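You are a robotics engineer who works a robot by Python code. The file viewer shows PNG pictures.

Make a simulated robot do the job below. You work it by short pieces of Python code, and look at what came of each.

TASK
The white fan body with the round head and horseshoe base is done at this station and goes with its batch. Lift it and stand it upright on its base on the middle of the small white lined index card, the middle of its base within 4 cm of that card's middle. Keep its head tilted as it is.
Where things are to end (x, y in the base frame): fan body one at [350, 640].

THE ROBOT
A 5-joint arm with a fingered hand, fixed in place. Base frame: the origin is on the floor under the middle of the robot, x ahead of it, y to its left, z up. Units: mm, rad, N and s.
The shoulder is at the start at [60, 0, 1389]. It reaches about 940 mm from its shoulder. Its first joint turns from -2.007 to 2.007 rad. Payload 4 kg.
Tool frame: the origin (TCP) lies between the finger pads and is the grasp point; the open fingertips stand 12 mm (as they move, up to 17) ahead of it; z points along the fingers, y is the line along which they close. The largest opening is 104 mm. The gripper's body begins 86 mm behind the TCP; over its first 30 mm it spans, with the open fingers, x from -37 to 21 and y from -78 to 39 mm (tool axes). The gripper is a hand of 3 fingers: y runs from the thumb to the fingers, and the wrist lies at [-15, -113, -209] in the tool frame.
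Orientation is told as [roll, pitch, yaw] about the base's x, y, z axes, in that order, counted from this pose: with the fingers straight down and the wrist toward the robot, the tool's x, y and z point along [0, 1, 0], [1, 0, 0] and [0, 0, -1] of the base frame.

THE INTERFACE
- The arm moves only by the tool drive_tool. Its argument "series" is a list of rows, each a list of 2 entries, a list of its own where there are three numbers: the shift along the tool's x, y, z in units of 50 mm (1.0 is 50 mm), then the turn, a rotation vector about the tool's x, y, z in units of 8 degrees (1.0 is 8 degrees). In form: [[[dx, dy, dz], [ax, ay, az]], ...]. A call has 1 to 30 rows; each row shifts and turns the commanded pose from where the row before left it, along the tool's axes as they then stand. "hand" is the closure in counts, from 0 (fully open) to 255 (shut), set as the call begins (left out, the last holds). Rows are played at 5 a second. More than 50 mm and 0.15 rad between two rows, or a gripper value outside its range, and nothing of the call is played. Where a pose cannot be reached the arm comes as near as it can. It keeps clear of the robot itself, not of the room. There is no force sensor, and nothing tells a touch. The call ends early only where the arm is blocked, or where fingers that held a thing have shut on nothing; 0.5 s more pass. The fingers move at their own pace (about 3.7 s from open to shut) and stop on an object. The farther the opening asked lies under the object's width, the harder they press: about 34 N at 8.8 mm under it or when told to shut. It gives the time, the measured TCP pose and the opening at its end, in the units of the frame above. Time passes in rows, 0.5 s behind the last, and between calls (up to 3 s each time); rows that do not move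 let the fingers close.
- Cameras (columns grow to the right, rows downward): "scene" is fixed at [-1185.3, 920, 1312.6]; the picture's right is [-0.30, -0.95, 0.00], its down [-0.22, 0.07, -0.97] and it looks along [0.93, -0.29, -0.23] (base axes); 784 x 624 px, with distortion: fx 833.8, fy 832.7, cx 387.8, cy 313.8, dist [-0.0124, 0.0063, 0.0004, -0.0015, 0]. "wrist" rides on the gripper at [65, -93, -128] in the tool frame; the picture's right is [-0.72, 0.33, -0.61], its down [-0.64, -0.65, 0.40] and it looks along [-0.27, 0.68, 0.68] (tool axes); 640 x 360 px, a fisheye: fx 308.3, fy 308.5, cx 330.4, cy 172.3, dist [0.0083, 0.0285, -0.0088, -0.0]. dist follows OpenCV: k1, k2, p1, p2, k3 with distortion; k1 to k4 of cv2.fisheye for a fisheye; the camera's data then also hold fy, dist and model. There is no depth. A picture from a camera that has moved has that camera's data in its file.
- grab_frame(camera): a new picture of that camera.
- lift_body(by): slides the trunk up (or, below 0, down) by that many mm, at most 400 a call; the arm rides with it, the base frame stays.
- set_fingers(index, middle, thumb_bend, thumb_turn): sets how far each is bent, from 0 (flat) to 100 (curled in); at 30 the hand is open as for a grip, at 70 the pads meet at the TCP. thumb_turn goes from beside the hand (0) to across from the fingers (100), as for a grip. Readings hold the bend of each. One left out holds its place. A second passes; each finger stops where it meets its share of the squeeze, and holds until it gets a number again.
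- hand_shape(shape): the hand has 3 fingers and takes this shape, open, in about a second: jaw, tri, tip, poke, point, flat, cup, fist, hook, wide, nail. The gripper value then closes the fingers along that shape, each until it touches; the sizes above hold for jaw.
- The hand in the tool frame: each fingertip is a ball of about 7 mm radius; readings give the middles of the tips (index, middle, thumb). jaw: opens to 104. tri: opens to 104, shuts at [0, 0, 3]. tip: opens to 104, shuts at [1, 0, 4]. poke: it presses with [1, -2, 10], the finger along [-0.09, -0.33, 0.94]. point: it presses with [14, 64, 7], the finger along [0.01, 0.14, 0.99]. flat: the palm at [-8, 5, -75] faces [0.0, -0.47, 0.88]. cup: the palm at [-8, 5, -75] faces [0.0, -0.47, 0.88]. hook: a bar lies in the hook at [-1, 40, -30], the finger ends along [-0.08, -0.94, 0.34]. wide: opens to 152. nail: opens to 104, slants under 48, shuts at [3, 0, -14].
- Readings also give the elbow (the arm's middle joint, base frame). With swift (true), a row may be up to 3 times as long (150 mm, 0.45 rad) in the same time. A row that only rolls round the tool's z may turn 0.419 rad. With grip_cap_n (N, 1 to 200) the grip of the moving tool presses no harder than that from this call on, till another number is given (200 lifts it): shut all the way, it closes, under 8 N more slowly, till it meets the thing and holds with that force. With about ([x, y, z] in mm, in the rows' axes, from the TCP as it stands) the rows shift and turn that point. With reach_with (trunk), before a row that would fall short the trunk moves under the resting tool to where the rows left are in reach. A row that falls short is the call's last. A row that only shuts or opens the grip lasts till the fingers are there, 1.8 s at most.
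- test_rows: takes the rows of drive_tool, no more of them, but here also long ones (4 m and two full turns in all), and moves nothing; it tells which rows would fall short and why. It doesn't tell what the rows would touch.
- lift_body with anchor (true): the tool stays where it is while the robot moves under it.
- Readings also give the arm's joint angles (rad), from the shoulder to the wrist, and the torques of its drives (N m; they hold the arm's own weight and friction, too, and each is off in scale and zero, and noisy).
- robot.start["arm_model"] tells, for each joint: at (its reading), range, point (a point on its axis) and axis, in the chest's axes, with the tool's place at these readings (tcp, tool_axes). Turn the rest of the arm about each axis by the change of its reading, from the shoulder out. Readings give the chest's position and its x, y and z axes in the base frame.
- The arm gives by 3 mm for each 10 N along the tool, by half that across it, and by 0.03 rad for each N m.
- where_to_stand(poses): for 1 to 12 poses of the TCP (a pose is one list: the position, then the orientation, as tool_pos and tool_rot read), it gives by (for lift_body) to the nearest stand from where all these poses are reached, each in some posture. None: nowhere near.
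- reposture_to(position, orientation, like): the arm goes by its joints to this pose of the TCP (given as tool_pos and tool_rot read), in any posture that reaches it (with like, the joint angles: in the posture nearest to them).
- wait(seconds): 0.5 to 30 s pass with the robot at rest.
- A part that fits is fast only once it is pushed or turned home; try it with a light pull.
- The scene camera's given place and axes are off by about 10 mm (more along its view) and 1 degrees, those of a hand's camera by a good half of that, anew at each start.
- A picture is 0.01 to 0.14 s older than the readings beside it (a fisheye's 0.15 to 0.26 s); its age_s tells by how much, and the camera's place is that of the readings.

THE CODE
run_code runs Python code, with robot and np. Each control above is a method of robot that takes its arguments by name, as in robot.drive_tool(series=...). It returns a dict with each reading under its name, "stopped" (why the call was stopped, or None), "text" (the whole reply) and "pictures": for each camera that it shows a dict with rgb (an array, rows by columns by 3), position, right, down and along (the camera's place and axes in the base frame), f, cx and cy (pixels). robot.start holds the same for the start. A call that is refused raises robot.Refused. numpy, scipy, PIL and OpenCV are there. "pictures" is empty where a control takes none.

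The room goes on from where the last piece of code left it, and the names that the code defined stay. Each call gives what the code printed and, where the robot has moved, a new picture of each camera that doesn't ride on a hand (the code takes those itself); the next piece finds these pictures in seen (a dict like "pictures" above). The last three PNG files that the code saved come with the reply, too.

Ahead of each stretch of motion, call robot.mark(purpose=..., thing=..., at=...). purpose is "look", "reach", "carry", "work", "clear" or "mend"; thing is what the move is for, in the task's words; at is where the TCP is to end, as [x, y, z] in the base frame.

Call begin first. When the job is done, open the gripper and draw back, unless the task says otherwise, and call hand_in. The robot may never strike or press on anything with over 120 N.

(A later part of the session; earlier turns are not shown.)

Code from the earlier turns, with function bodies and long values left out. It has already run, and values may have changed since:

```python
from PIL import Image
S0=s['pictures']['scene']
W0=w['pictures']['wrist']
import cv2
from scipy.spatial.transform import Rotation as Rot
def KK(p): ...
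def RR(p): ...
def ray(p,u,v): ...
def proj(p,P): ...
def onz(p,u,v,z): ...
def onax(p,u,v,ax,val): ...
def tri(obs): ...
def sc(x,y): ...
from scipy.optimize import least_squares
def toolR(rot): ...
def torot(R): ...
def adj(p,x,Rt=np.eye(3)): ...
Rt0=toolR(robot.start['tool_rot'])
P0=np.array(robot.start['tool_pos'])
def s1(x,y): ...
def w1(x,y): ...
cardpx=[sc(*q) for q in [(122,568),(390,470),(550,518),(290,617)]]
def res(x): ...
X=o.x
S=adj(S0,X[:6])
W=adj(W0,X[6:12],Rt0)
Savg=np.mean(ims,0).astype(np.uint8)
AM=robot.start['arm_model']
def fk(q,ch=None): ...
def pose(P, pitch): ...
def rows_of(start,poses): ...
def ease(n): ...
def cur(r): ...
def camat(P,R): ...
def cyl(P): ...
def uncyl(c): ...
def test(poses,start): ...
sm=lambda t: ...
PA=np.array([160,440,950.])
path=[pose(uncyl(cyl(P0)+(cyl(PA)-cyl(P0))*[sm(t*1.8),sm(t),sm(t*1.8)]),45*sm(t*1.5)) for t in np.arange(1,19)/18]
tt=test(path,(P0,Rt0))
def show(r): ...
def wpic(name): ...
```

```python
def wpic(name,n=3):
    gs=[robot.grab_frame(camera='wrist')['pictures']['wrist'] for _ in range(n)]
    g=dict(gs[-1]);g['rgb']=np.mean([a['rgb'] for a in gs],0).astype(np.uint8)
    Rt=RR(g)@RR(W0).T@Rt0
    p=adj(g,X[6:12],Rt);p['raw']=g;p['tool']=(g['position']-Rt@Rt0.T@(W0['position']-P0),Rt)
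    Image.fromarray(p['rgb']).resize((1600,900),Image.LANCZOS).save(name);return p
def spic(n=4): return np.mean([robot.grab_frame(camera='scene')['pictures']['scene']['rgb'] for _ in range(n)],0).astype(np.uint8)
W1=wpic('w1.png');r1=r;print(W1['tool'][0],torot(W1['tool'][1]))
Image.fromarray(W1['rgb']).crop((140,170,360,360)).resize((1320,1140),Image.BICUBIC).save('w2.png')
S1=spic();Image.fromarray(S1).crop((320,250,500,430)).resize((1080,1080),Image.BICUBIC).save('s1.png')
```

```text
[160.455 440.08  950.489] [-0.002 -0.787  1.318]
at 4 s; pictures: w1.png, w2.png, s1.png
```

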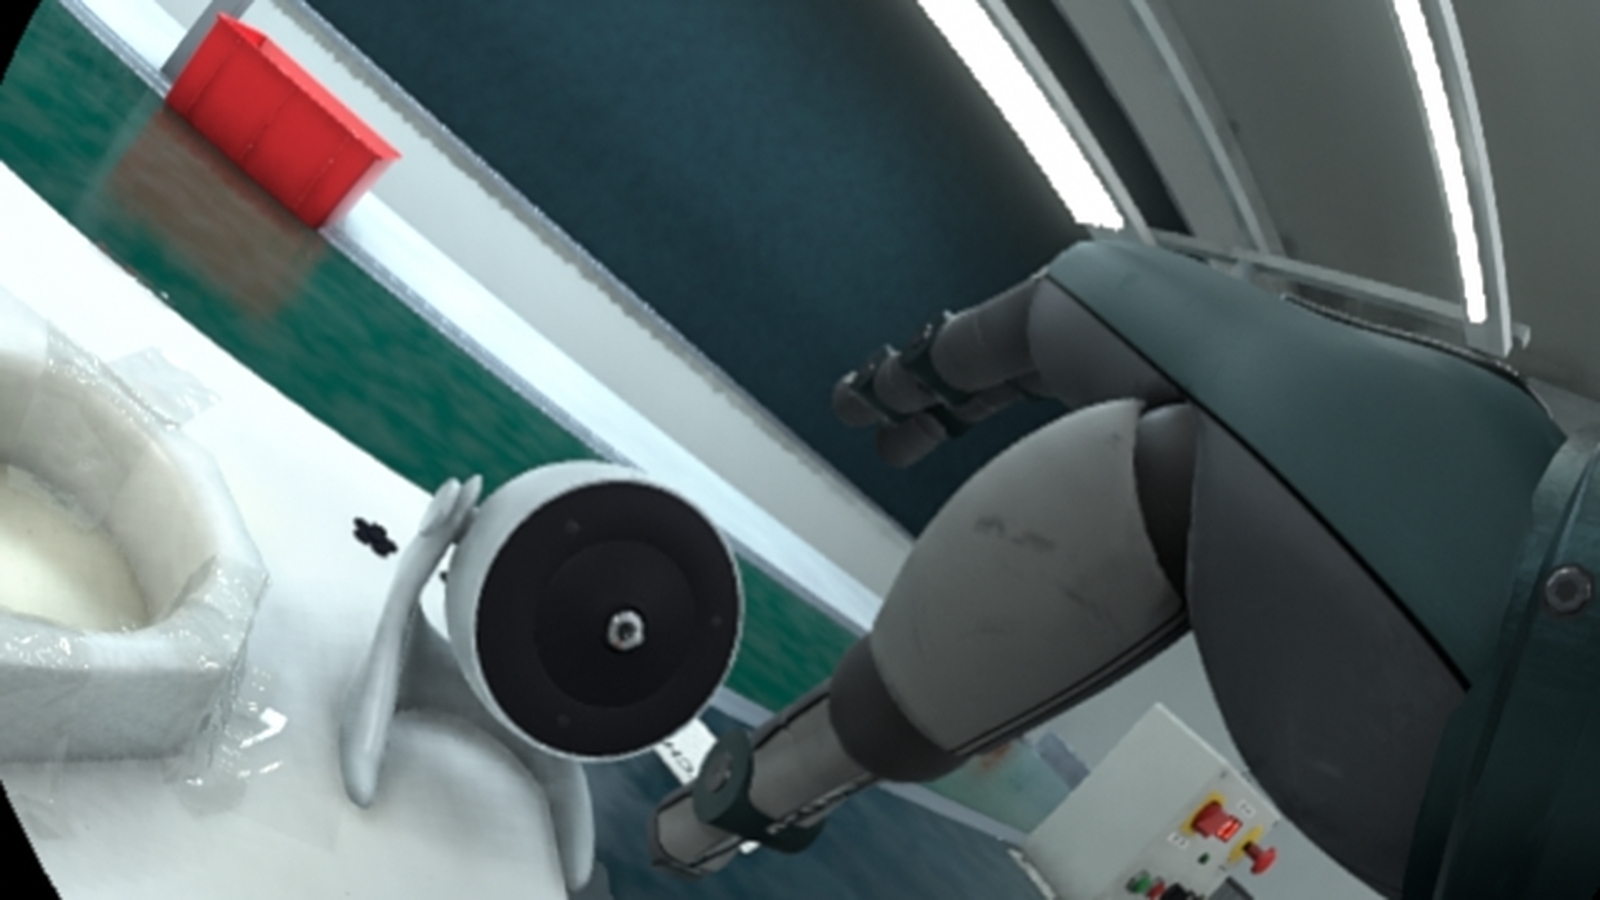

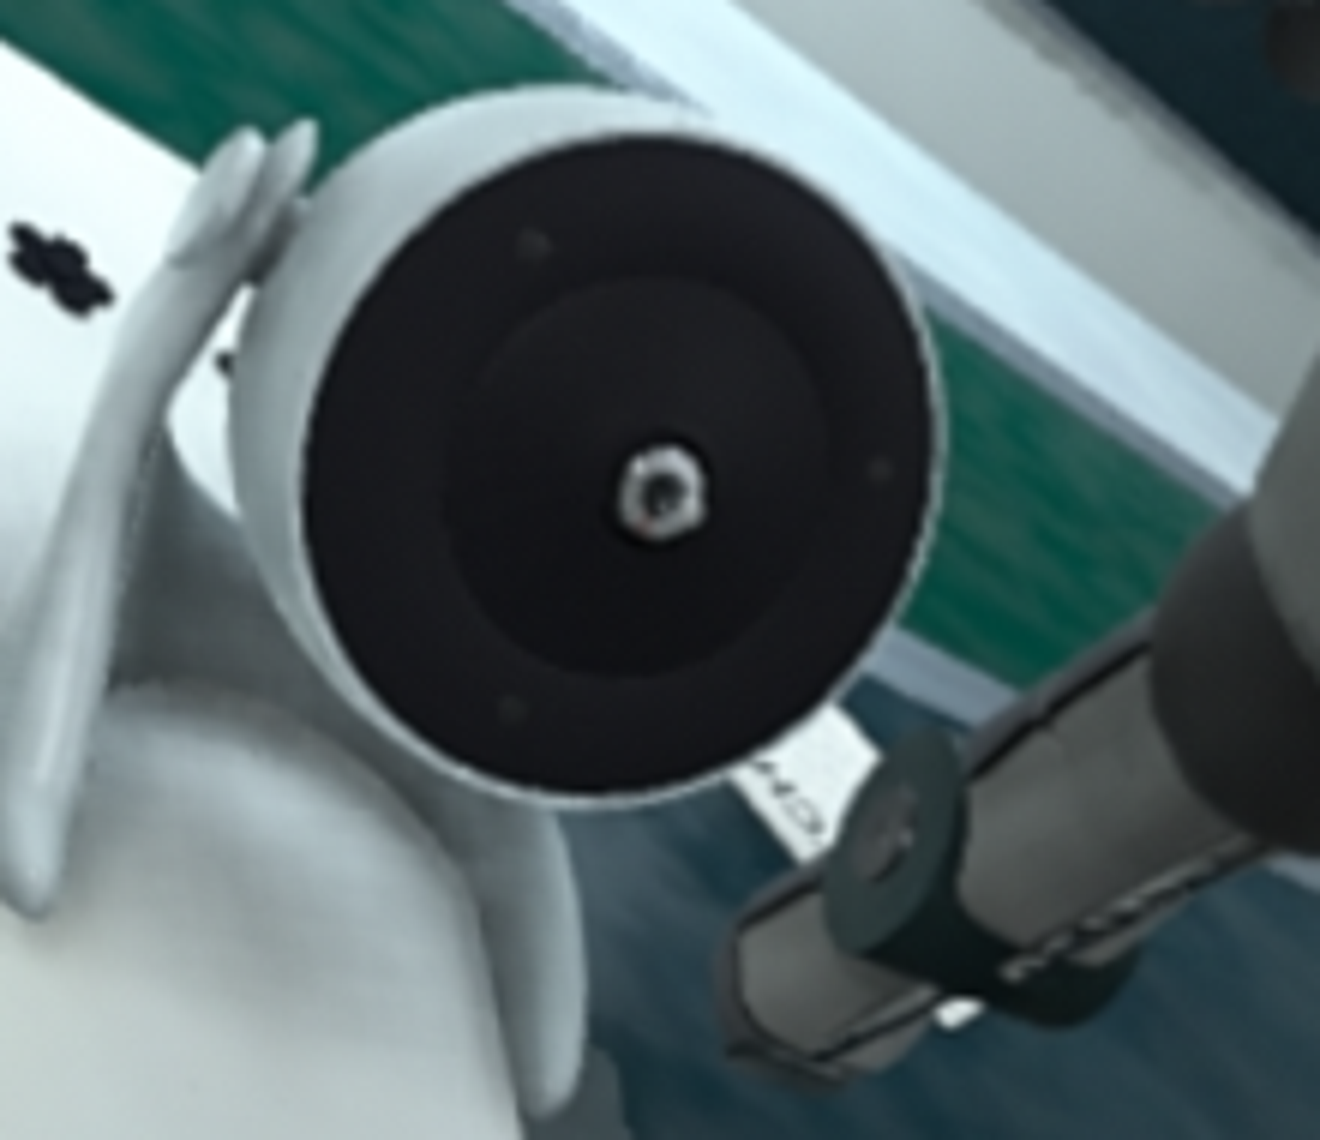

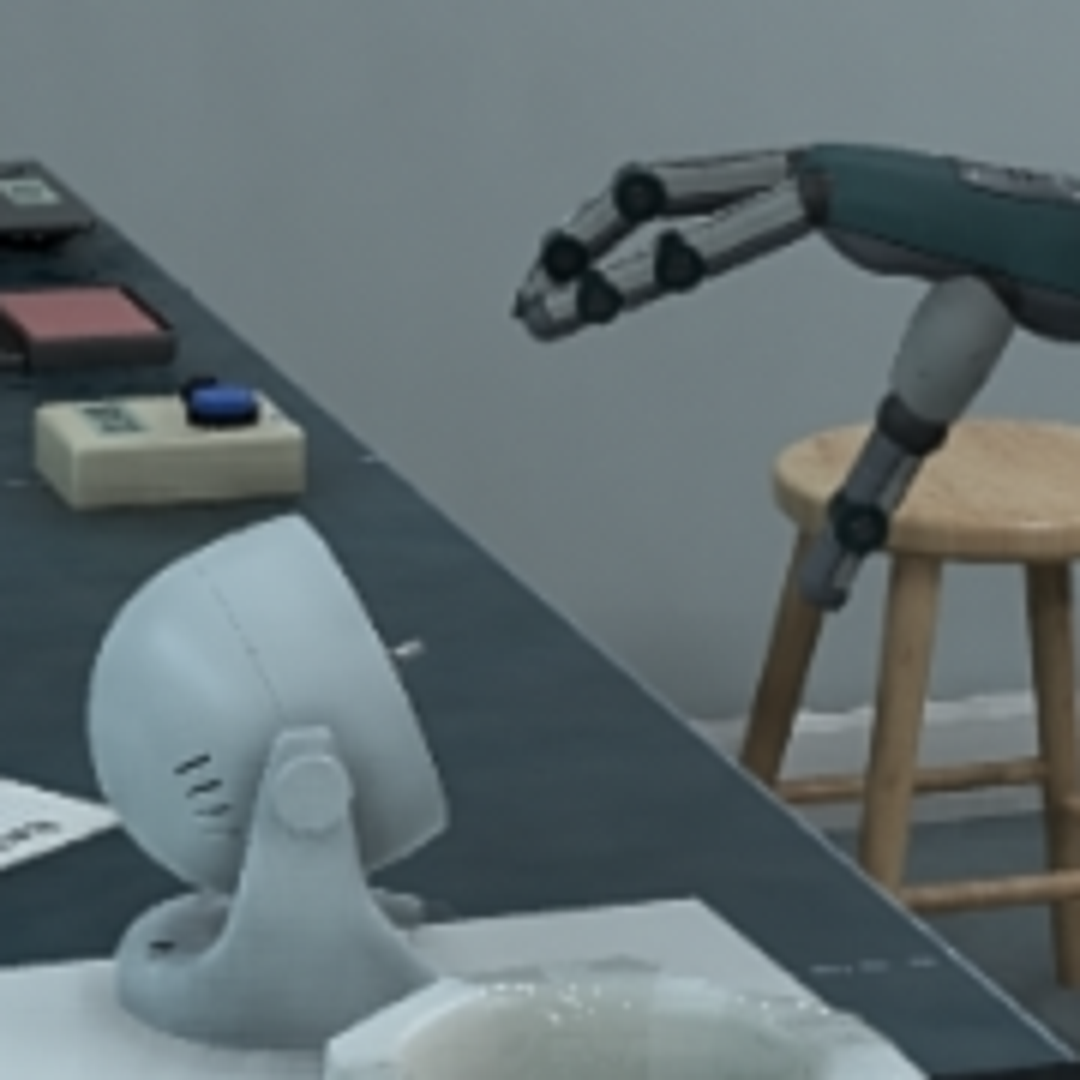

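```python
def rect(p,target,f=1800,size=(1100,1100),up=(0,0,1),rgb=None):
    a=np.array(target,float)-p['position'];a/=np.linalg.norm(a);rt=np.cross(a,up);rt/=np.linalg.norm(rt);dn=np.cross(a,rt)
    q=dict(position=p['position'],right=rt,down=dn,along=a,f=f,fy=f,cx=size[0]/2,cy=size[1]/2,dist=np.zeros(5),model='radial')
    u,v=np.meshgrid(np.arange(size[0]),np.arange(size[1]))
    D=a+((u-q['cx'])/f)[...,None]*rt+((v-q['cy'])/f)[...,None]*dn
    if p['model']=='fisheye': m=proj(p,p['position']+100*D.reshape(-1,3))
    else:
        c=D.reshape(-1,3)@RR(p);x=c[:,0]/c[:,2];y=c[:,1]/c[:,2];k=p['dist'];r2=x*x+y*y;g=1+k[0]*r2+k[1]*r2*r2
        m=np.c_[p['cx']+p['f']*(x*g+2*k[2]*x*y+k[3]*(r2+2*x*x)),p['cy']+p['fy']*(y*g+k[2]*(r2+2*y*y)+2*k[3]*x*y)]
    m=m.reshape(size[1],size[0],2).astype(np.float32)
    q['rgb']=cv2.remap(p['rgb'] if rgb is None else rgb,m[...,0],m[...,1],cv2.INTER_CUBIC);return q
V1=rect(W1,(185,545,860))
Image.fromarray(V1['rgb']).save('a.png')
Image.fromarray(np.clip((V1['rgb'].astype(float)-10)*7,0,255).astype(np.uint8)).save('b.png')
def w2(x,y): return (140+(x+.5)/6-.5,170+(y+.5)/6-.5)
def s2(x,y): return (320+(x+.5)/12-.5,325+(y+.5)/12-.5)
print('shaft',tri([(S,*s2(848,388)),(W1,*w2(668,495))]))
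print('knob',tri([(S,*s2(622,690)),(W1,*w2(205,195))]))
print('toeL',tri([(W,*w1(278,160)),(W1,*w2(35,908))]))
print('toeR',tri([(W,*w1(695,153)),(W1,*w2(540,1112))]))
print('black bit',tri([(S,*sc(295,730)),(W1,*w2(58,270))]),tri([(S,*sc(345,797)),(W1,*w2(58,270))]))
for t in r1['fingertips']:
    P=W1['tool'][0]+W1['tool'][1]@t;print(P,(proj(S,P)-(320,250)+.5)*6)
```

```text
shaft (array([177.063, 515.824, 888.467]), [np.float64(1.3), np.float64(1.3)])
knob (array([113.637, 567.904, 866.576]), [np.float64(1.3), np.float64(1.3)])
toeL (array([139.59 , 507.671, 779.07 ]), [np.float64(0.5), np.float64(0.5)])
toeR (array([232.36 , 510.028, 776.239]), [np.float64(0.5), np.float64(0.5)])
black bit (array([124.813, 686.245, 793.214]), [np.float64(13.3), np.float64(13.3)]) (array([119.773, 678.599, 785.16 ]), [np.float64(1.7), np.float64(1.7)])
[164.898 483.269 990.16 ] [[546.047 316.298]]
[182.628 480.715 988.348] [[535.638 308.908]]
[150.499 401.907 907.492] [[819.703 581.311]]
at 4 s; pictures: a.png, b.png
```

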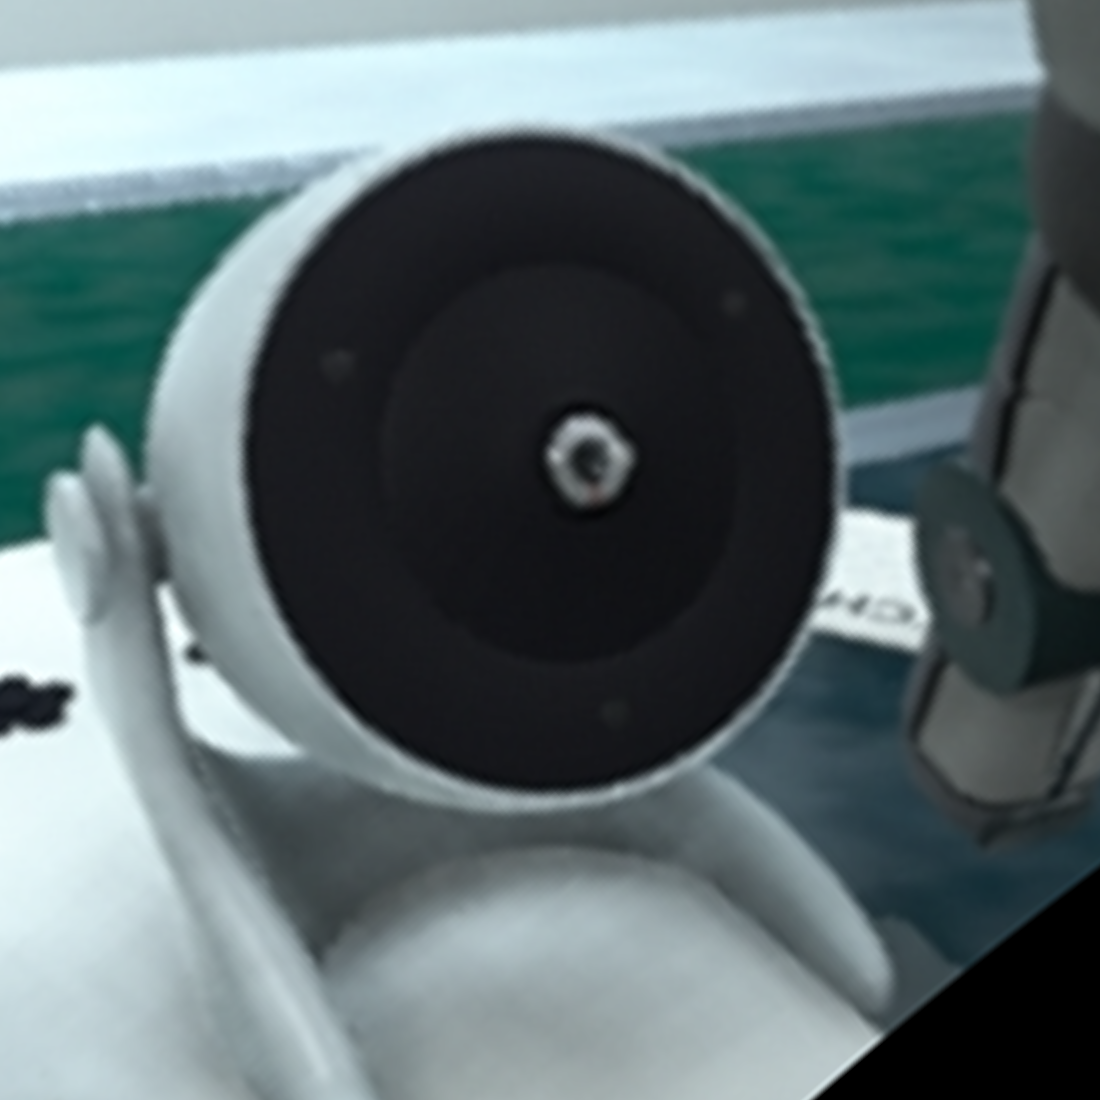

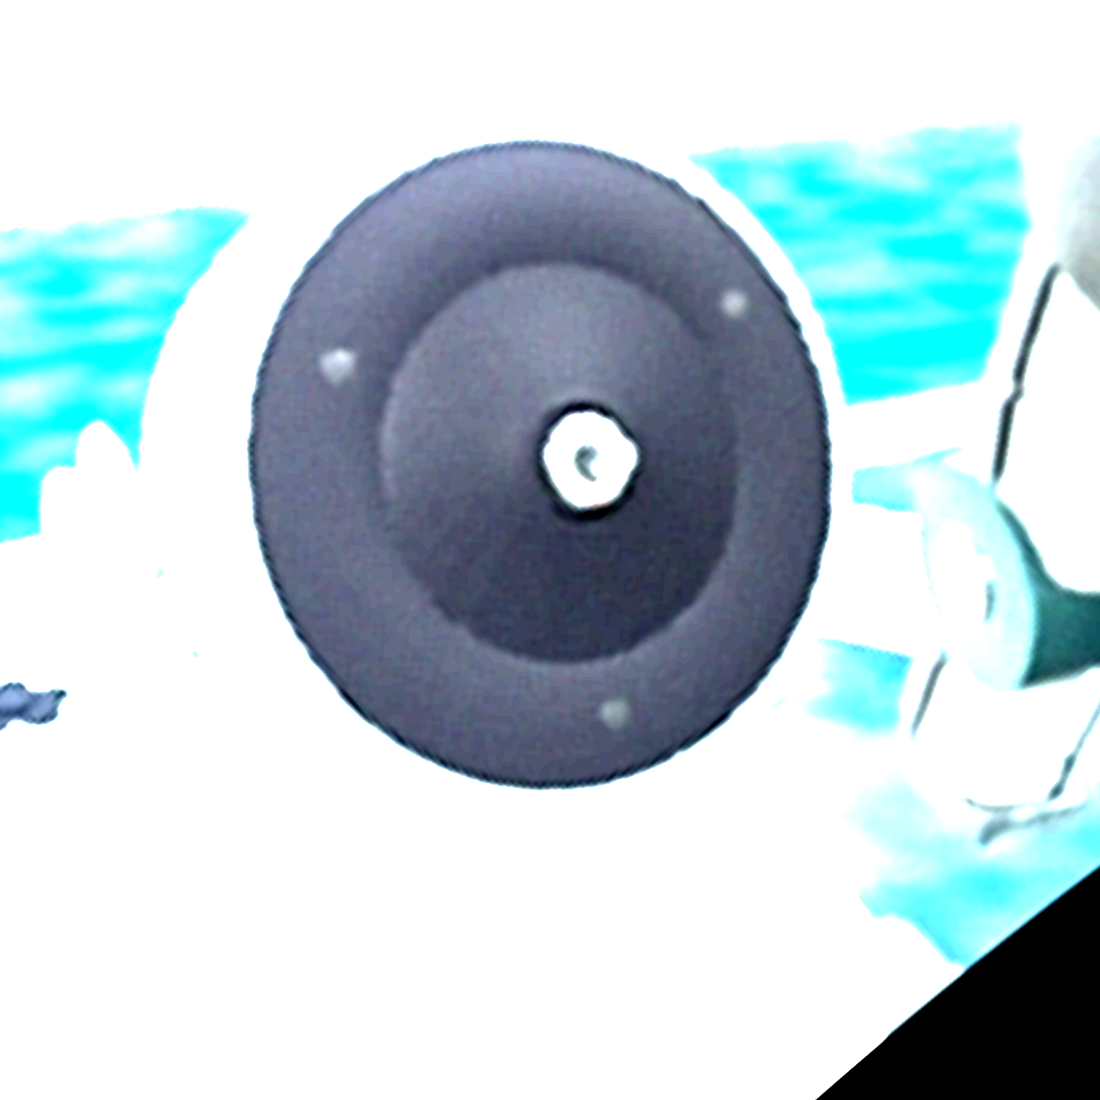

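```python
from scipy import ndimage as ndi
from PIL import ImageDraw
def v2raw(V,p,u,v): return proj(p,p['position']+100*ray(V,u,v))[0]
g=V1['rgb'].mean(2)
rim=[]
for a in np.linspace(0,2*np.pi,48,endpoint=False):
    rr=np.arange(200,380,.5);vals=ndi.map_coordinates(g,[465+rr*np.sin(a),540+rr*np.cos(a)],order=1)
    i=np.argmax(vals>85);rim.append(v2raw(V1,W1,540+rr[i]*np.cos(a),465+rr[i]*np.sin(a)))
rim=np.array(rim)
def s3(x,y): return (320+(x+.5)/6-.5,250+(y+.5)/6-.5)
tips1=[W1['tool'][0]+W1['tool'][1]@t for t in r1['fingertips']]
def frame(yaw,tilt):
    u=np.array([np.cos(yaw),np.sin(yaw),0]);fw=np.array([np.sin(yaw),-np.cos(yaw),0]);a=fw*np.cos(tilt)+np.array([0,0,np.sin(tilt)]);v=np.cross(a,u);return u,v,a,fw
def res2(x):
    r=list(res(x[:16]));S=adj(S0,x[:6]);W=adj(W0,x[6:12],Rt0);Wb=adj(W1['raw'],x[6:12],W1['tool'][1]);z=x[12]
    r+=list(proj(S,tips1[0])[0]-s3(546,318))+list(proj(S,tips1[2])[0]-s3(823,585))
    c=x[16:19];u,v,a,fw=frame(x[19],x[20]);Rr,sh,kn,pd,tx,ty=x[21:27]
    for q in rim:
        d=ray(Wb,*q);P=Wb['position']+d*((c-Wb['position'])@a)/(d@a);r.append((np.linalg.norm(P-c)-Rr)/.6)
    r+=list((proj(S,c+sh*a)[0]-s2(845,389))/.5)+list((proj(Wb,c+sh*a)[0]-v2raw(V1,W1,603,458))/1.5)
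    piv=c-pd*a
    r+=list((proj(S,piv-kn*u)[0]-s2(622,690))/.5)+list((proj(Wb,piv-kn*u)[0]-v2raw(V1,W1,70,550))/1.5)
    b=np.r_[piv[:2],z+3]
    for sg,q0,q1 in((-1,w1(278,160),w2(35,908)),(1,w1(695,153),w2(540,1112))):
        T=b+sg*tx*u+ty*fw;r+=list((proj(W,T)[0]-q0)/1.5)+list((proj(Wb,T)[0]-q1)/1.5)
    r+=list((proj(S,onz(Wb,*w2(58,270),z+3))[0]-sc(345,797))/1)
    return np.array(r)
o=least_squares(res2,np.r_[X,180,528,880,0,.43,50,15,65,20,45,50],x_scale='jac');print(o.x,o.fun.round(1))
```

```text
[ -0.004   0.004   0.019  -3.98    3.102  -0.897  -0.001  -0.003  -0.004  -3.554   1.522   0.954 780.787 760.707 431.434 821.542 182.2   533.933
 879.484   0.005   0.381  49.93   18.706  67.479  37.762  44.602  66.666] [-0.3  0.3  1.6 -0.5  0.4 -0.1 -0.1 -0.4 -0.6 -0.9  0.4  0.2  0.2  0.3  0.8 -0.1 -0.2 -0.8 -0.3  0.1 -0.7  0.4 -0.4  0.3 -0.1 -0.3 -0.8  0.3 -0.1
 -0.2 -0.1  0.1 -0.  -0.4  0.4 -1.  -0.4 -1.2 -0.1 -0.1  0.2  0.2 -0.1  0.2 -0.  -0.1 -0.2 -0.  -0.1 -0.   0.   0.1 -0.   0.2  0.1  0.2 -0.  -0.2
  0.2 -0.   0.1 -0.1 -0.1 -0.2 -0.1 -0.1  0.1 -0.1 -0.2  0.2  0.1  0.1  0.1 -0.1  0.1  0.2 -0.2 -0.2  0.  -0.4  0.4 -0.2 -0.2 -0.   0.5  0.  -0.7
  0.4  1.7  1.2  0.2  0.4  0.3  0.  -0.6 -0.4 -0.9  0.3 -1.4 -0.7 -0.3  0.3  1.2  0.2]
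at 4 s; pictures: none, as the robot has not moved
```

```python
Y=o.x;X=Y[:16];S=adj(S0,X[:6]);W=adj(W0,X[6:12],Rt0);ZT=X[12]
tmp=adj(W1['raw'],X[6:12],W1['tool'][1]);tmp['raw']=W1['raw'];tmp['tool']=W1['tool'];W1=tmp
outl=[s2(*q) for q in [(585,128),(540,140),(480,163),(420,190),(360,222),(300,262),(250,312),(210,378),(185,450),(176,520),(182,600),(205,680),(245,750),(290,803),(340,848),(385,878),(745,838),(790,816),(840,790),(885,762)]]
def carve(c,a,hs):
    # for each height h along the axis: min radius reached by the outline rays (upper / lower side)
    out=[]
    for h in hs:
        up=[];lo=[]
        for i in range(len(outl)-1):
            if i==15: continue
            for t in np.linspace(0,1,12):
                q=np.array(outl[i])*(1-t)+np.array(outl[i+1])*t;d=ray(S,*q);P=S['position']+d*((c+h*a-S['position'])@a)/(d@a);e=P-c-h*a
                (up if i<10 else lo).append(np.linalg.norm(e))
        out.append((h,min(up),min(lo)))
    return np.array(out)
c=Y[16:19]
for tilt in (.38,.43):
    u,v,a,fw=frame(Y[19],tilt);print(carve(c,a,np.arange(0,-90,-5)).round(1).T)
VS=rect(S,(182,555,860),f=9000,rgb=Savg);V1=rect(W1,(182,545,860))
def circ(c,u,v,r): t=np.linspace(0,2*np.pi,80)[:,None];return c+r*(np.cos(t)*u+np.sin(t)*v)
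def draw(V,curves,name):
    im=Image.fromarray(V['rgb']);d=ImageDraw.Draw(im)
    for cv,col in curves: d.line([tuple(q) for q in proj(V,cv)],fill=col,width=1)
    im.save(name)
u,v,a,fw=frame(Y[19],.40);piv=c-Y[24]*a
cs=[(circ(c,u,v,50),'red'),(np.array([c+19*a,c-90*a]),'yellow'),(np.array([piv-67.5*u,piv+67.5*u]),'lime'),(circ(piv,u,v,56),'blue'),(circ(np.r_[piv[:2]+fw[:2]*15,ZT],u,fw,55),'orange')]
draw(VS,cs,'a.png');draw(V1,cs,'b.png')
```

```text
[[  0.   -5.  -10.  -15.  -20.  -25.  -30.  -35.  -40.  -45.  -50.  -55.  -60.  -65.  -70.  -75.  -80.  -85. ]
 [ 51.8  52.7  53.3  53.6  53.7  53.9  53.6  53.4  52.7  51.9  50.5  48.5  45.5  42.2  37.2  31.   21.9  25.4]
 [ 52.6  53.1  53.4  53.5  53.6  55.2  75.6 107.5 143.6 181.3 219.8 210.6 156.6 103.8  55.5  33.4  23.3   0.4]]
[[  0.   -5.  -10.  -15.  -20.  -25.  -30.  -35.  -40.  -45.  -50.  -55.  -60.  -65.  -70.  -75.  -80.  -85. ]
 [ 52.3  53.4  54.   54.4  54.8  55.   54.9  54.7  54.3  53.5  51.9  49.9  47.1  43.6  38.7  32.4  23.   43.9]
 [ 55.1  52.7  52.9  52.9  52.8  52.5  66.5 103.1 146.3 191.8 238.2 285.  218.2 148.9  81.5  32.6  22.2   3.9]]
at 4 s; pictures: a.png, b.png
```

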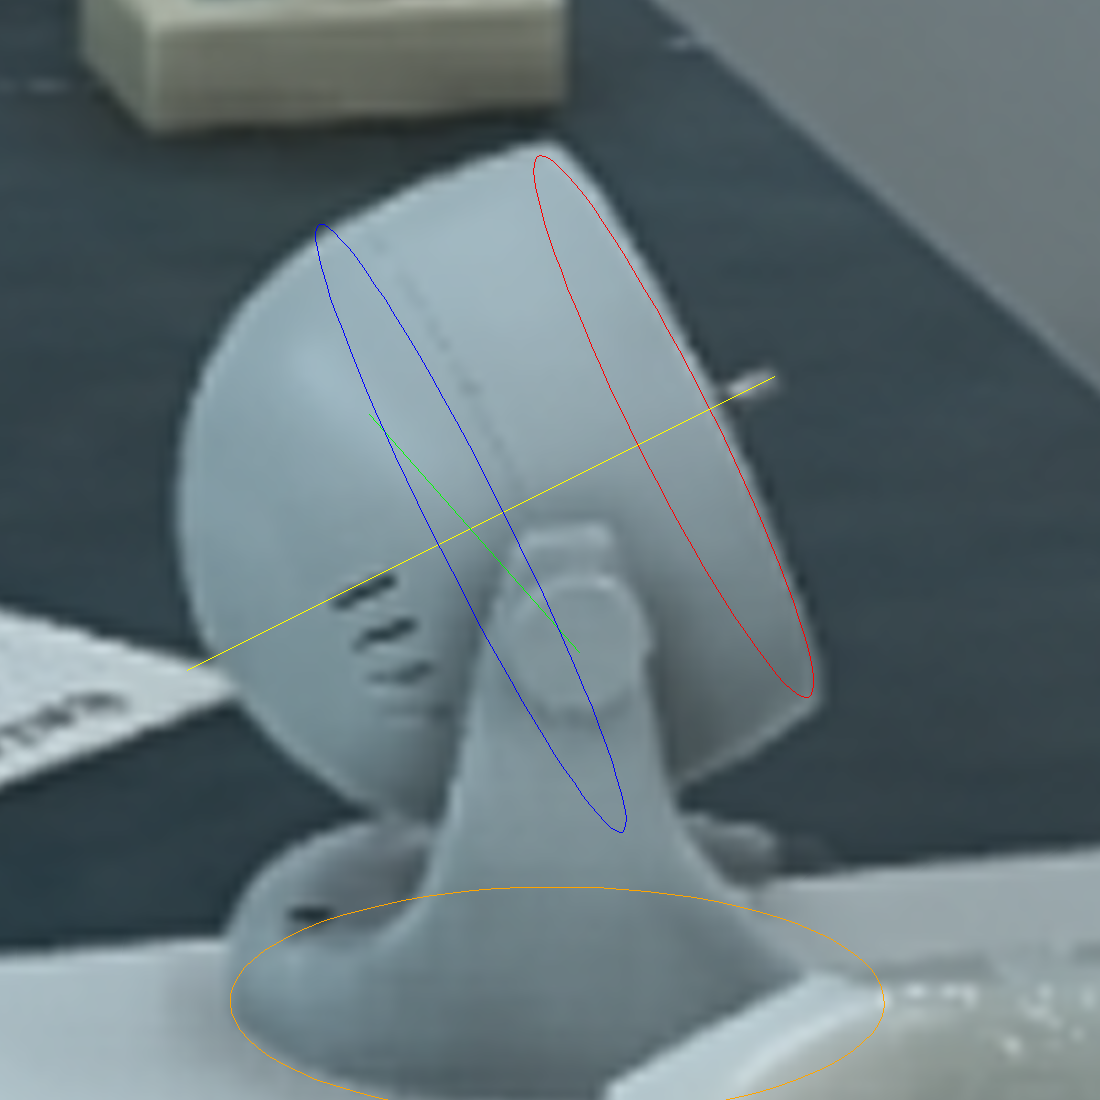

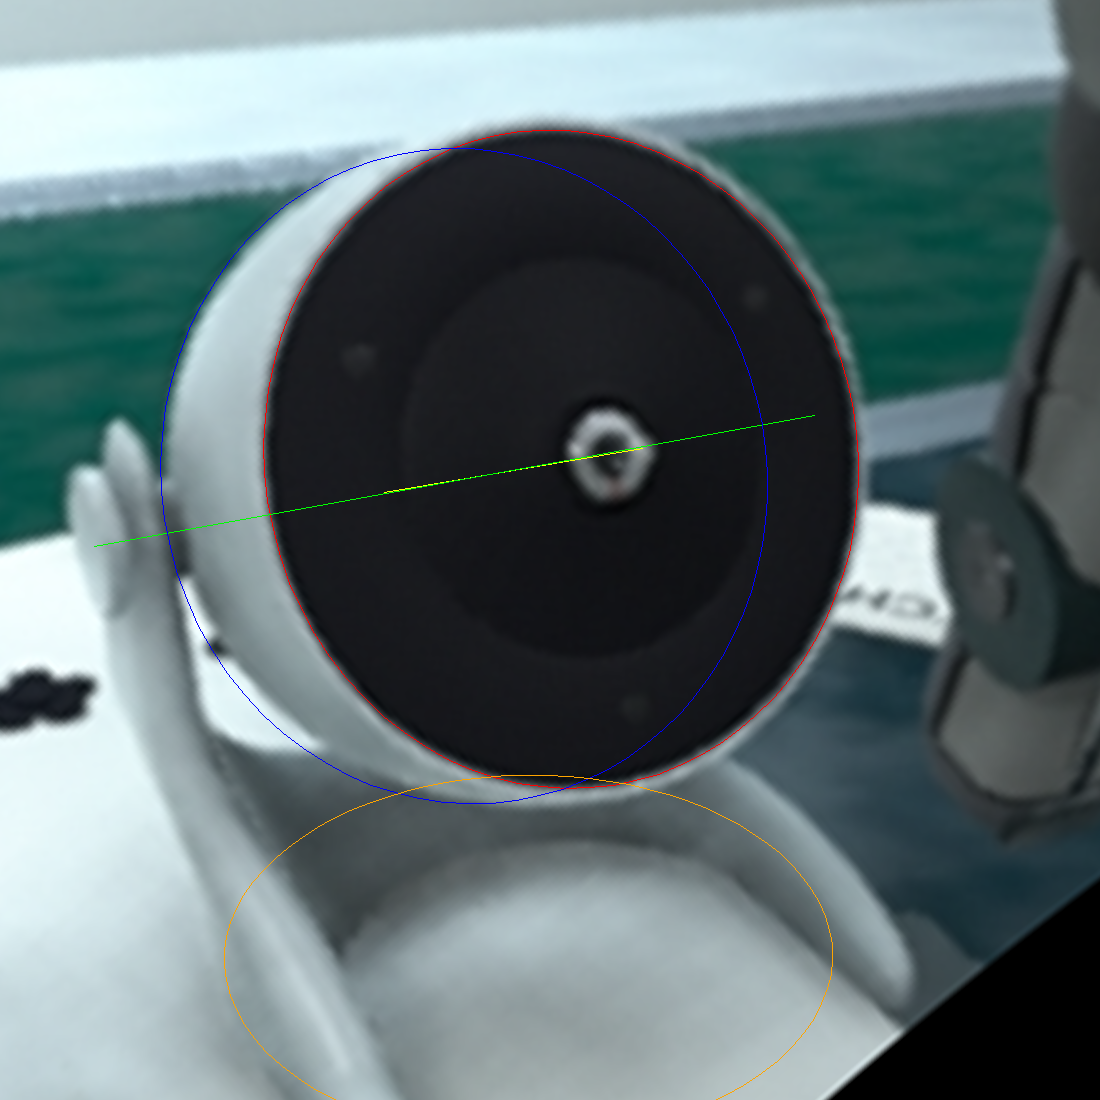

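```python
Pt,Rt=W1['tool']
def intool(p,u,v,xt,T):
    o_=T[1].T@(p['position']-T[0]);d=T[1].T@ray(p,u,v);return o_+d*(xt-o_[0])/d[0]
for n,q,q0,xt in [('th tip',(823,585),(540,745),0),('th ip',(858,522),(512,688),9),('th mcp',(913,422),(492,582),3),('th base',(975,290),(455,455),5),('ix tip',(546,318),(214,700),6.5),('ix dip',(598,297),(220,660),16),('ix pip',(680,260),(245,598),18),('ix mcp',(818,198),(297,485),12),('md dip',(565,255),None,-3),('md pip',(638,192),(222,568),-4),('md mcp',(800,170),None,-14)]:
    s_=''
    if q0:
        S_b=dict(S);Rb=Rt@Rt0.T;S_b['position']=Pt+Rb@(S['position']-P0);S_b['right'],S_b['down'],S_b['along']=(Rb@RR(S)).T
        P,e=tri([(S,*s3(*q)),(S_b,*s1(*q0))]);s_=(Rt.T@(P-Pt),e)
    print(n,intool(S,*s3(*q),xt,(Pt,Rt)),s_)
print('foam bottom',[onz(S,*sc(*q),ZT) for q in [(875,1045),(1260,1005),(1345,925),(755,900)]])
b=onz(S,*sc(875,1045),ZT);print(onax(S,*sc(875,903),0,b[0]))
zt=onax(S,*sc(875,903),0,b[0])[2]
print([onz(S,*sc(*q),zt) for q in [(748,745),(860,678),(1170,672),(1345,780)]])
print([onz(W1,q[0]/2.5,q[1]/2.5,zt) for q in [(268,575),(215,470),(230,650)]])
C=[onz(S,*q,ZT) for q in cardpx];print(C,np.mean(C,0))
VH=rect(S,Pt+Rt@[0,0,-45],f=9000,rgb=S1,up=-Rt[:,2]);Image.fromarray(np.clip(VH['rgb']*1.7,0,255).astype(np.uint8)).save('a.png')
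```

```text
th tip [  0.    -60.588   3.467] (array([  3.11 , -59.513,   2.187]), [np.float64(0.9), np.float64(0.9)])
th ip [  9.    -51.321 -18.204] (array([  9.205, -51.339, -17.854]), [np.float64(0.4), np.float64(0.4)])
th mcp [  3.    -42.308 -50.08 ] (array([  7.245, -41.111, -50.595]), [np.float64(0.2), np.float64(0.2)])
th base [  5.    -25.599 -90.436] (array([  6.818, -25.125, -90.512]), [np.float64(0.0), np.float64(0.0)])
ix tip [ 6.5   57.565  4.143] (array([ 9.406, 58.31 ,  2.994]), [np.float64(0.8), np.float64(0.8)])
ix dip [ 16.     53.317 -12.01 ] (array([ 15.313,  53.294, -12.575]), [np.float64(0.6), np.float64(0.6)])
ix pip [ 18.     44.833 -36.64 ] (array([ 16.267,  44.388, -36.098]), [np.float64(0.4), np.float64(0.4)])
ix mcp [ 12.     28.489 -77.17 ] (array([ 13.298,  28.6  , -76.278]), [np.float64(1.0), np.float64(1.0)])
md dip [ -3.     65.261 -11.885] 
md pip [ -4.     63.48  -40.042] (array([ -1.743,  63.986, -40.55 ]), [np.float64(0.3), np.float64(0.3)])
md mcp [-14.     32.486 -77.588] 
foam bottom [array([-72.687, 581.808, 780.787]), array([-76.192, 479.557, 780.787]), array([-33.913, 439.016, 780.787]), array([ 25.112, 586.105, 780.787])]
[-72.687 582.116 819.193]
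[array([ 40.88 , 583.786, 819.193]), array([ 82.498, 539.673, 819.193]), array([ 63.595, 453.926, 819.193]), array([-26.808, 437.378, 819.193])]
[array([ 76.286, 541.749, 819.193]), array([ 40.097, 579.062, 819.193]), array([ 75.382, 497.365, 819.193])]
[array([342.551, 709.756, 780.787]), array([419.91 , 606.422, 780.787]), array([355.084, 565.485, 780.787]), array([281.946, 666.112, 780.787])] [349.873 636.944 780.787]
at 4 s; pictures: a.png
```

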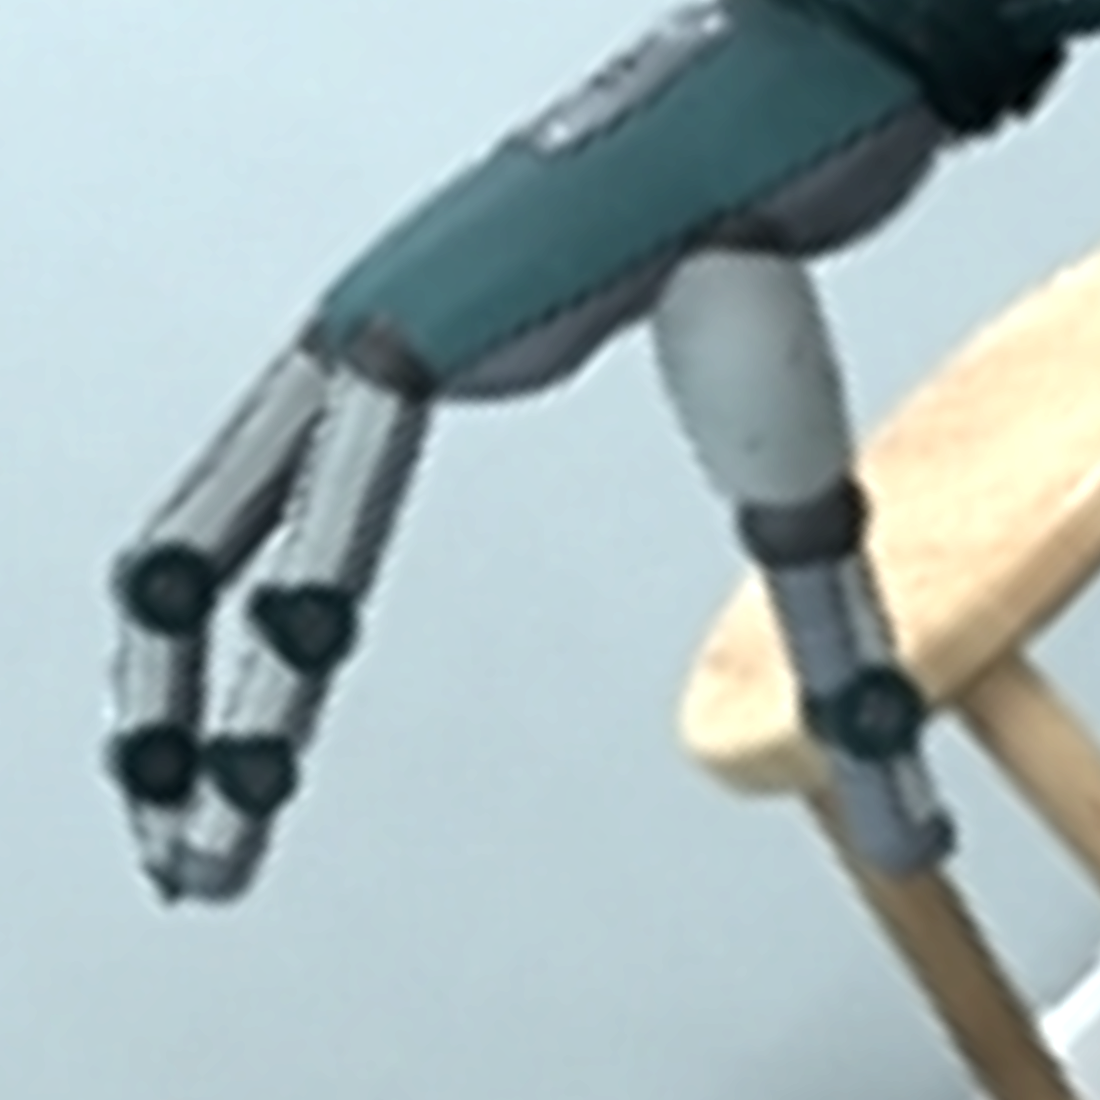

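```python
from scipy.optimize import brentq,minimize
from matplotlib.path import Path
```

```text
Traceback (most recent call last):
  File "code14", line 2, in <module>
    from matplotlib.path import Path
ModuleNotFoundError: No module named 'matplotlib'
at 4 s; pictures: none, as the robot has not moved
```

```python
from scipy.optimize import brentq,minimize
HC=Y[16:19].copy();HU,HV,HA,FW=frame(Y[19],.385)
prof=np.array([(8,0),(8,6),(1.5,50),(0,51.8),(-5,52.7),(-10,53.3),(-18,53.7),(-26,53.8),(-35,53.4),(-40,52.7),(-45,51.8),(-50,50.4),(-55,48.4),(-60,45.6),(-65,42),(-70,37.5),(-75,32),(-80,23),(-83.5,12),(-85,0)],float)
def sdf(P):
    P=np.atleast_2d(P);e=P-HC;h=e@HA;rv=e-h[:,None]*HA;r=np.linalg.norm(rv,axis=1);q=np.c_[h,r]
    A=prof[:-1];B=prof[1:]-A;t=np.clip(((q[:,None]-A)*B).sum(2)/(B*B).sum(1),0,1);Cq=A+t[...,None]*B
    D=np.linalg.norm(q[:,None]-Cq,axis=2);i=D.argmin(1);k=np.arange(len(q));cq=Cq[k,i]
    ins=((B[:,0]*(q[:,None,1]-A[:,1])-B[:,1]*(q[:,None,0]-A[:,0]))>0).all(1)
    return np.where(ins,-1,1)*D[k,i],HC+cq[:,:1]*HA+cq[:,1:]*rv/r[:,None]
F=dict(th=([(0,-22,-98),(0,-41,-50.5),(0,-51,-18),(0,-58.3,2.4)],[13,9.5,8.5,7.5],1),ix=([(10,28.6,-77),(8,44.4,-36),(7,53.3,-12.5),(6.5,58.4,2.4)],[9,8.3,7.5,7],-1),md=([(-13,33,-78),(-12,64,-40.5),(-11.5,65,-12),(-11.3,58.5,5.1)],[9,8.3,7.5,7],-1))
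def fpts(n,ang):
    J,rad,sg=F[n];J=np.array(J,float);J=J[0]+Rot.from_rotvec([sg*ang,0,0]).apply(J-J[0]);t=np.linspace(0,3,91)
    return np.array([np.interp(t,range(4),J[:,k]) for k in range(3)]).T,np.interp(t,range(4),rad)
RA=np.array(AM['tool_axes'])@np.array(AM['axis'][6]);RA/=np.linalg.norm(RA);WR=np.array(AM['tool_axes'])@(np.array(AM['point'][5])-AM['tcp']);print(RA,WR)
def pose5(P,pitch,roll):
    P=np.array(P,float);yaw=1.2
    for _ in range(3):
        R=toolR([0,-np.radians(pitch),yaw])@Rot.from_rotvec(RA*np.radians(roll)).as_matrix()
        lat=-(R@WR)@[-np.sin(yaw),np.cos(yaw),0]
        yaw=np.arctan2(P[1]-.9,P[0]-60.4)-np.arcsin(lat/np.hypot(P[0]-60.4,P[1]-.9))
    return P,R
def evalg(P,R,Fs=25,wt=3.5,verbose=True):
    cs=[]
    for n in F:
        def gap(a_):
            p,rad=fpts(n,a_);return (sdf(P+p@R.T)[0]-rad).min()
        a_=brentq(gap,-.4,.7);p,rad=fpts(n,a_);pw=P+p@R.T;d,cq=sdf(pw);i=(d-rad).argmin();nn=cq[i]-pw[i];nn/=np.linalg.norm(nn)
        cs.append((n,cq[i],nn,np.linalg.norm(p[i]-p[-1]),p[-1],pw[-1]))
    com=np.array([182.4,563,850]);G=np.array([0,0,-wt])
    def eq(x):
        f=x[:9].reshape(3,3);return np.r_[f.sum(0)+G,sum(np.cross(c[1]-com,ff) for c,ff in zip(cs,f))/50,f[0]@cs[0][2]-Fs]
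    def ineq(x):
        f=x[:9].reshape(3,3);return np.array([x[9]*(ff@c[2])-np.linalg.norm(ff-(ff@c[2])*c[2]) for c,ff in zip(cs,f)]+[f[1]@cs[1][2]-.3*Fs,f[2]@cs[2][2]-.3*Fs])
    o=minimize(lambda x:x[9],np.r_[cs[0][2]*Fs,cs[1][2]*Fs/2,cs[2][2]*Fs/2,1]+.01,constraints=[dict(type='eq',fun=eq),dict(type='ineq',fun=ineq)],method='SLSQP')
    if verbose:
        print('  mu %.2f'%o.x[9],*['%s uvh %s back %.0f tipy %.0f |'%(c[0],(np.array([HU,HV,HA])@(c[1]-HC)).round(),c[3],c[4][1]) for c in cs],'thz %.0f'%cs[0][5][2],'shaft',(R.T@(HC+19*HA-P)).round())
    return o.x[9],cs
for pitch in (40,47,54,61,68):
    for d in (10,16,22,28,34):
        P=HC-d*HA;roll=brentq(lambda ro:pose5(P,pitch,ro)[1][:,1]@HU,-40,40)
        print(pitch,d,round(roll),end='');
        try: evalg(*pose5(P,pitch,roll))
        except Exception as e: print(e)
```

```text
[0.    0.602 0.799] [ -15.104 -113.462 -209.296]
40 10 -13  mu 1.69 th uvh [  1. -44.   2.] back 0 tipy -49 | ix uvh [-11.  53. -26.] back 18 tipy 68 | md uvh [ 10.  52. -41.] back 0 tipy 66 | thz 841 shaft [ -7. -14. -24.]
40 16 -13  mu 1.64 th uvh [  1. -49.   2.] back 0 tipy -56 | ix uvh [-12.  52. -26.] back 24 tipy 68 | md uvh [ 10.  51. -46.] back 0 tipy 65 | thz 836 shaft [ -9. -17. -29.]
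40 22 -13  mu 0.60 th uvh [  0. -50.   2.] back 0 tipy -62 | ix uvh [-13.  52. -29.] back 27 tipy 68 | md uvh [ 10.  49. -51.] back 0 tipy 64 | thz 832 shaft [-10. -20. -34.]
40 28 -13  mu 0.62 th uvh [ -1. -50.   2.] back 4 tipy -67 | ix uvh [-13.  52. -35.] back 27 tipy 68 | md uvh [ 11.  47. -55.] back 0 tipy 61 | thz 828 shaft [-11. -23. -39.]
40 34 -13  mu 0.67 th uvh [ -3. -50.   2.] back 9 tipy -72 | ix uvh [-14.  52. -35.] back 33 tipy 67 | md uvh [ 11.  44. -60.] back 0 tipy 58 | thz 825 shaft [-13. -26. -44.]
47 10 -12  mu 1.25 th uvh [  1. -50.   2.] back 0 tipy -56 | ix uvh [-13.  52. -10.] back 27 tipy 67 | md uvh [ 10.  52. -34.] back 0 tipy 64 | thz 834 shaft [ -8. -11. -26.]
47 16 -12  mu 0.67 th uvh [  0. -52.   0.] back 0 tipy -61 | ix uvh [-15.  51. -10.] back 34 tipy 67 | md uvh [ 10.  52. -39.] back 0 tipy 63 | thz 829 shaft [ -9. -13. -31.]
47 22 -12  mu 0.59 th uvh [ -1. -52.  -0.] back 4 tipy -65 | ix uvh [-16.  51. -10.] back 40 tipy 68 | md uvh [ 11.  51. -45.] back 0 tipy 62 | thz 825 shaft [-11. -16. -36.]
47 28 -12  mu 0.57 th uvh [ -3. -50.   1.] back 12 tipy -69 | ix uvh [-16.  51. -15.] back 41 tipy 68 | md uvh [ 11.  49. -50.] back 0 tipy 61 | thz 821 shaft [-13. -18. -42.]
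47 34 -12  mu 0.54 th uvh [ -5. -50.   2.] back 16 tipy -74 | ix uvh [-18.  51. -16.] back 47 tipy 69 | md uvh [ 11.  47. -55.] back 0 tipy 58 | thz 817 shaft [-14. -20. -47.]
54 10 -10  mu 0.51 th uvh [  0. -52.   0.] back 1 tipy -60 | ix uvh [-13.  51.  -5.] back 27 tipy 66 | md uvh [ 11.  53. -26.] back 0 tipy 62 | thz 827 shaft [ -8.  -8. -27.]
54 16 -10  mu 0.57 th uvh [ -2. -52.  -0.] back 7 tipy -64 | ix uvh [-15.  50.  -3.] back 35 tipy 68 | md uvh [ 11.  52. -32.] back 0 tipy 62 | thz 823 shaft [-10.  -9. -32.]
54 22 -10  mu 0.54 th uvh [ -3. -52.  -0.] back 12 tipy -68 | ix uvh [-17.  49.  -2.] back 42 tipy 70 | md uvh [ 11.  52. -38.] back 0 tipy 61 | thz 818 shaft [-12. -11. -38.]
54 28 -10  mu 0.53 th uvh [ -5. -52.  -0.] back 17 tipy -72 | ix uvh [-19.  48.  -1.] back 50 tipy 72 | md uvh [ 11.  51. -44.] back 0 tipy 60 | thz 814 shaft [-13. -12. -43.]
54 34 -10  mu 0.54 th uvh [ -6. -51.  -0.] back 22 tipy -77 | ix uvh [-21.  48.  -0.] back 57 tipy 75 | md uvh [ 11.  50. -49.] back 0 tipy 59 | thz 809 shaft [-15. -14. -49.]
61 10 -9  mu 0.53 th uvh [ -2. -52.   0.] back 8 tipy -63 | ix uvh [-12.  50.   0.] back 25 tipy 66 | md uvh [ 11.  53. -19.] back 0 tipy 60 | thz 821 shaft [ -9.  -4. -27.]
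61 16 -9  mu 0.43 th uvh [ -3. -52.  -0.] back 13 tipy -66 | ix uvh [-14.  50.   0.] back 31 tipy 68 | md uvh [ 11.  53. -25.] back 0 tipy 60 | thz 817 shaft [-10.  -5. -33.]
61 22 -9  mu 0.45 th uvh [ -5. -52.   0.] back 19 tipy -70 | ix uvh [-16.  49.  -0.] back 38 tipy 71 | md uvh [ 11.  52. -31.] back 0 tipy 60 | thz 812 shaft [-12.  -6. -39.]
61 28 -8  mu 0.41 th uvh [ -7. -51.  -0.] back 24 tipy -74 | ix uvh [-18.  49.   0.] back 44 tipy 75 | md uvh [ 11.  52. -37.] back 0 tipy 60 | thz 807 shaft [-14.  -6. -45.]
61 34 -8  mu 0.44 th uvh [ -8. -51.  -0.] back 30 tipy -78 | ix uvh [-19.  48.   0.] back 50 tipy 79 | md uvh [ 11.  51. -42.] back 0 tipy 59 | thz 803 shaft [-15.  -7. -50.]
68 10 -7  mu 0.41 th uvh [ -3. -52.  -0.] back 14 tipy -65 | ix uvh [-10.  51.  -0.] back 18 tipy 65 | md uvh [ 11.  52. -12.] back 0 tipy 59 | thz 816 shaft [ -9.  -0. -28.]
68 16 -7  mu 0.37 th uvh [ -5. -52.  -0.] back 20 tipy -68 | ix uvh [-12.  50.  -0.] back 24 tipy 68 | md uvh [ 11.  53. -18.] back 0 tipy 59 | thz 811 shaft [-10.  -0. -33.]
68 22 -7  mu 0.39 th uvh [ -7. -51.   0.] back 26 tipy -71 | ix uvh [-14.  50.  -0.] back 30 tipy 71 | md uvh [ 11.  53. -24.] back 0 tipy 60 | thz 807 shaft [-12.  -1. -39.]
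68 28 -7  mu 0.40 th uvh [ -8. -51.   0.] back 32 tipy -74 | ix uvh [-16.  49.   0.] back 36 tipy 75 | md uvh [ 11.  53. -30.] back 0 tipy 59 | thz 802 shaft [-13.  -1. -45.]
68 34 -7  mu 0.39 th uvh [-10. -51.   0.] back 38 tipy -78 | ix uvh [-18.  49.  -0.] back 42 tipy 80 | md uvh [ 11.  52. -35.] back 0 tipy 59 | thz 798 shaft [-15.  -1. -51.]
at 4 s; pictures: none, as the robot has not moved
```

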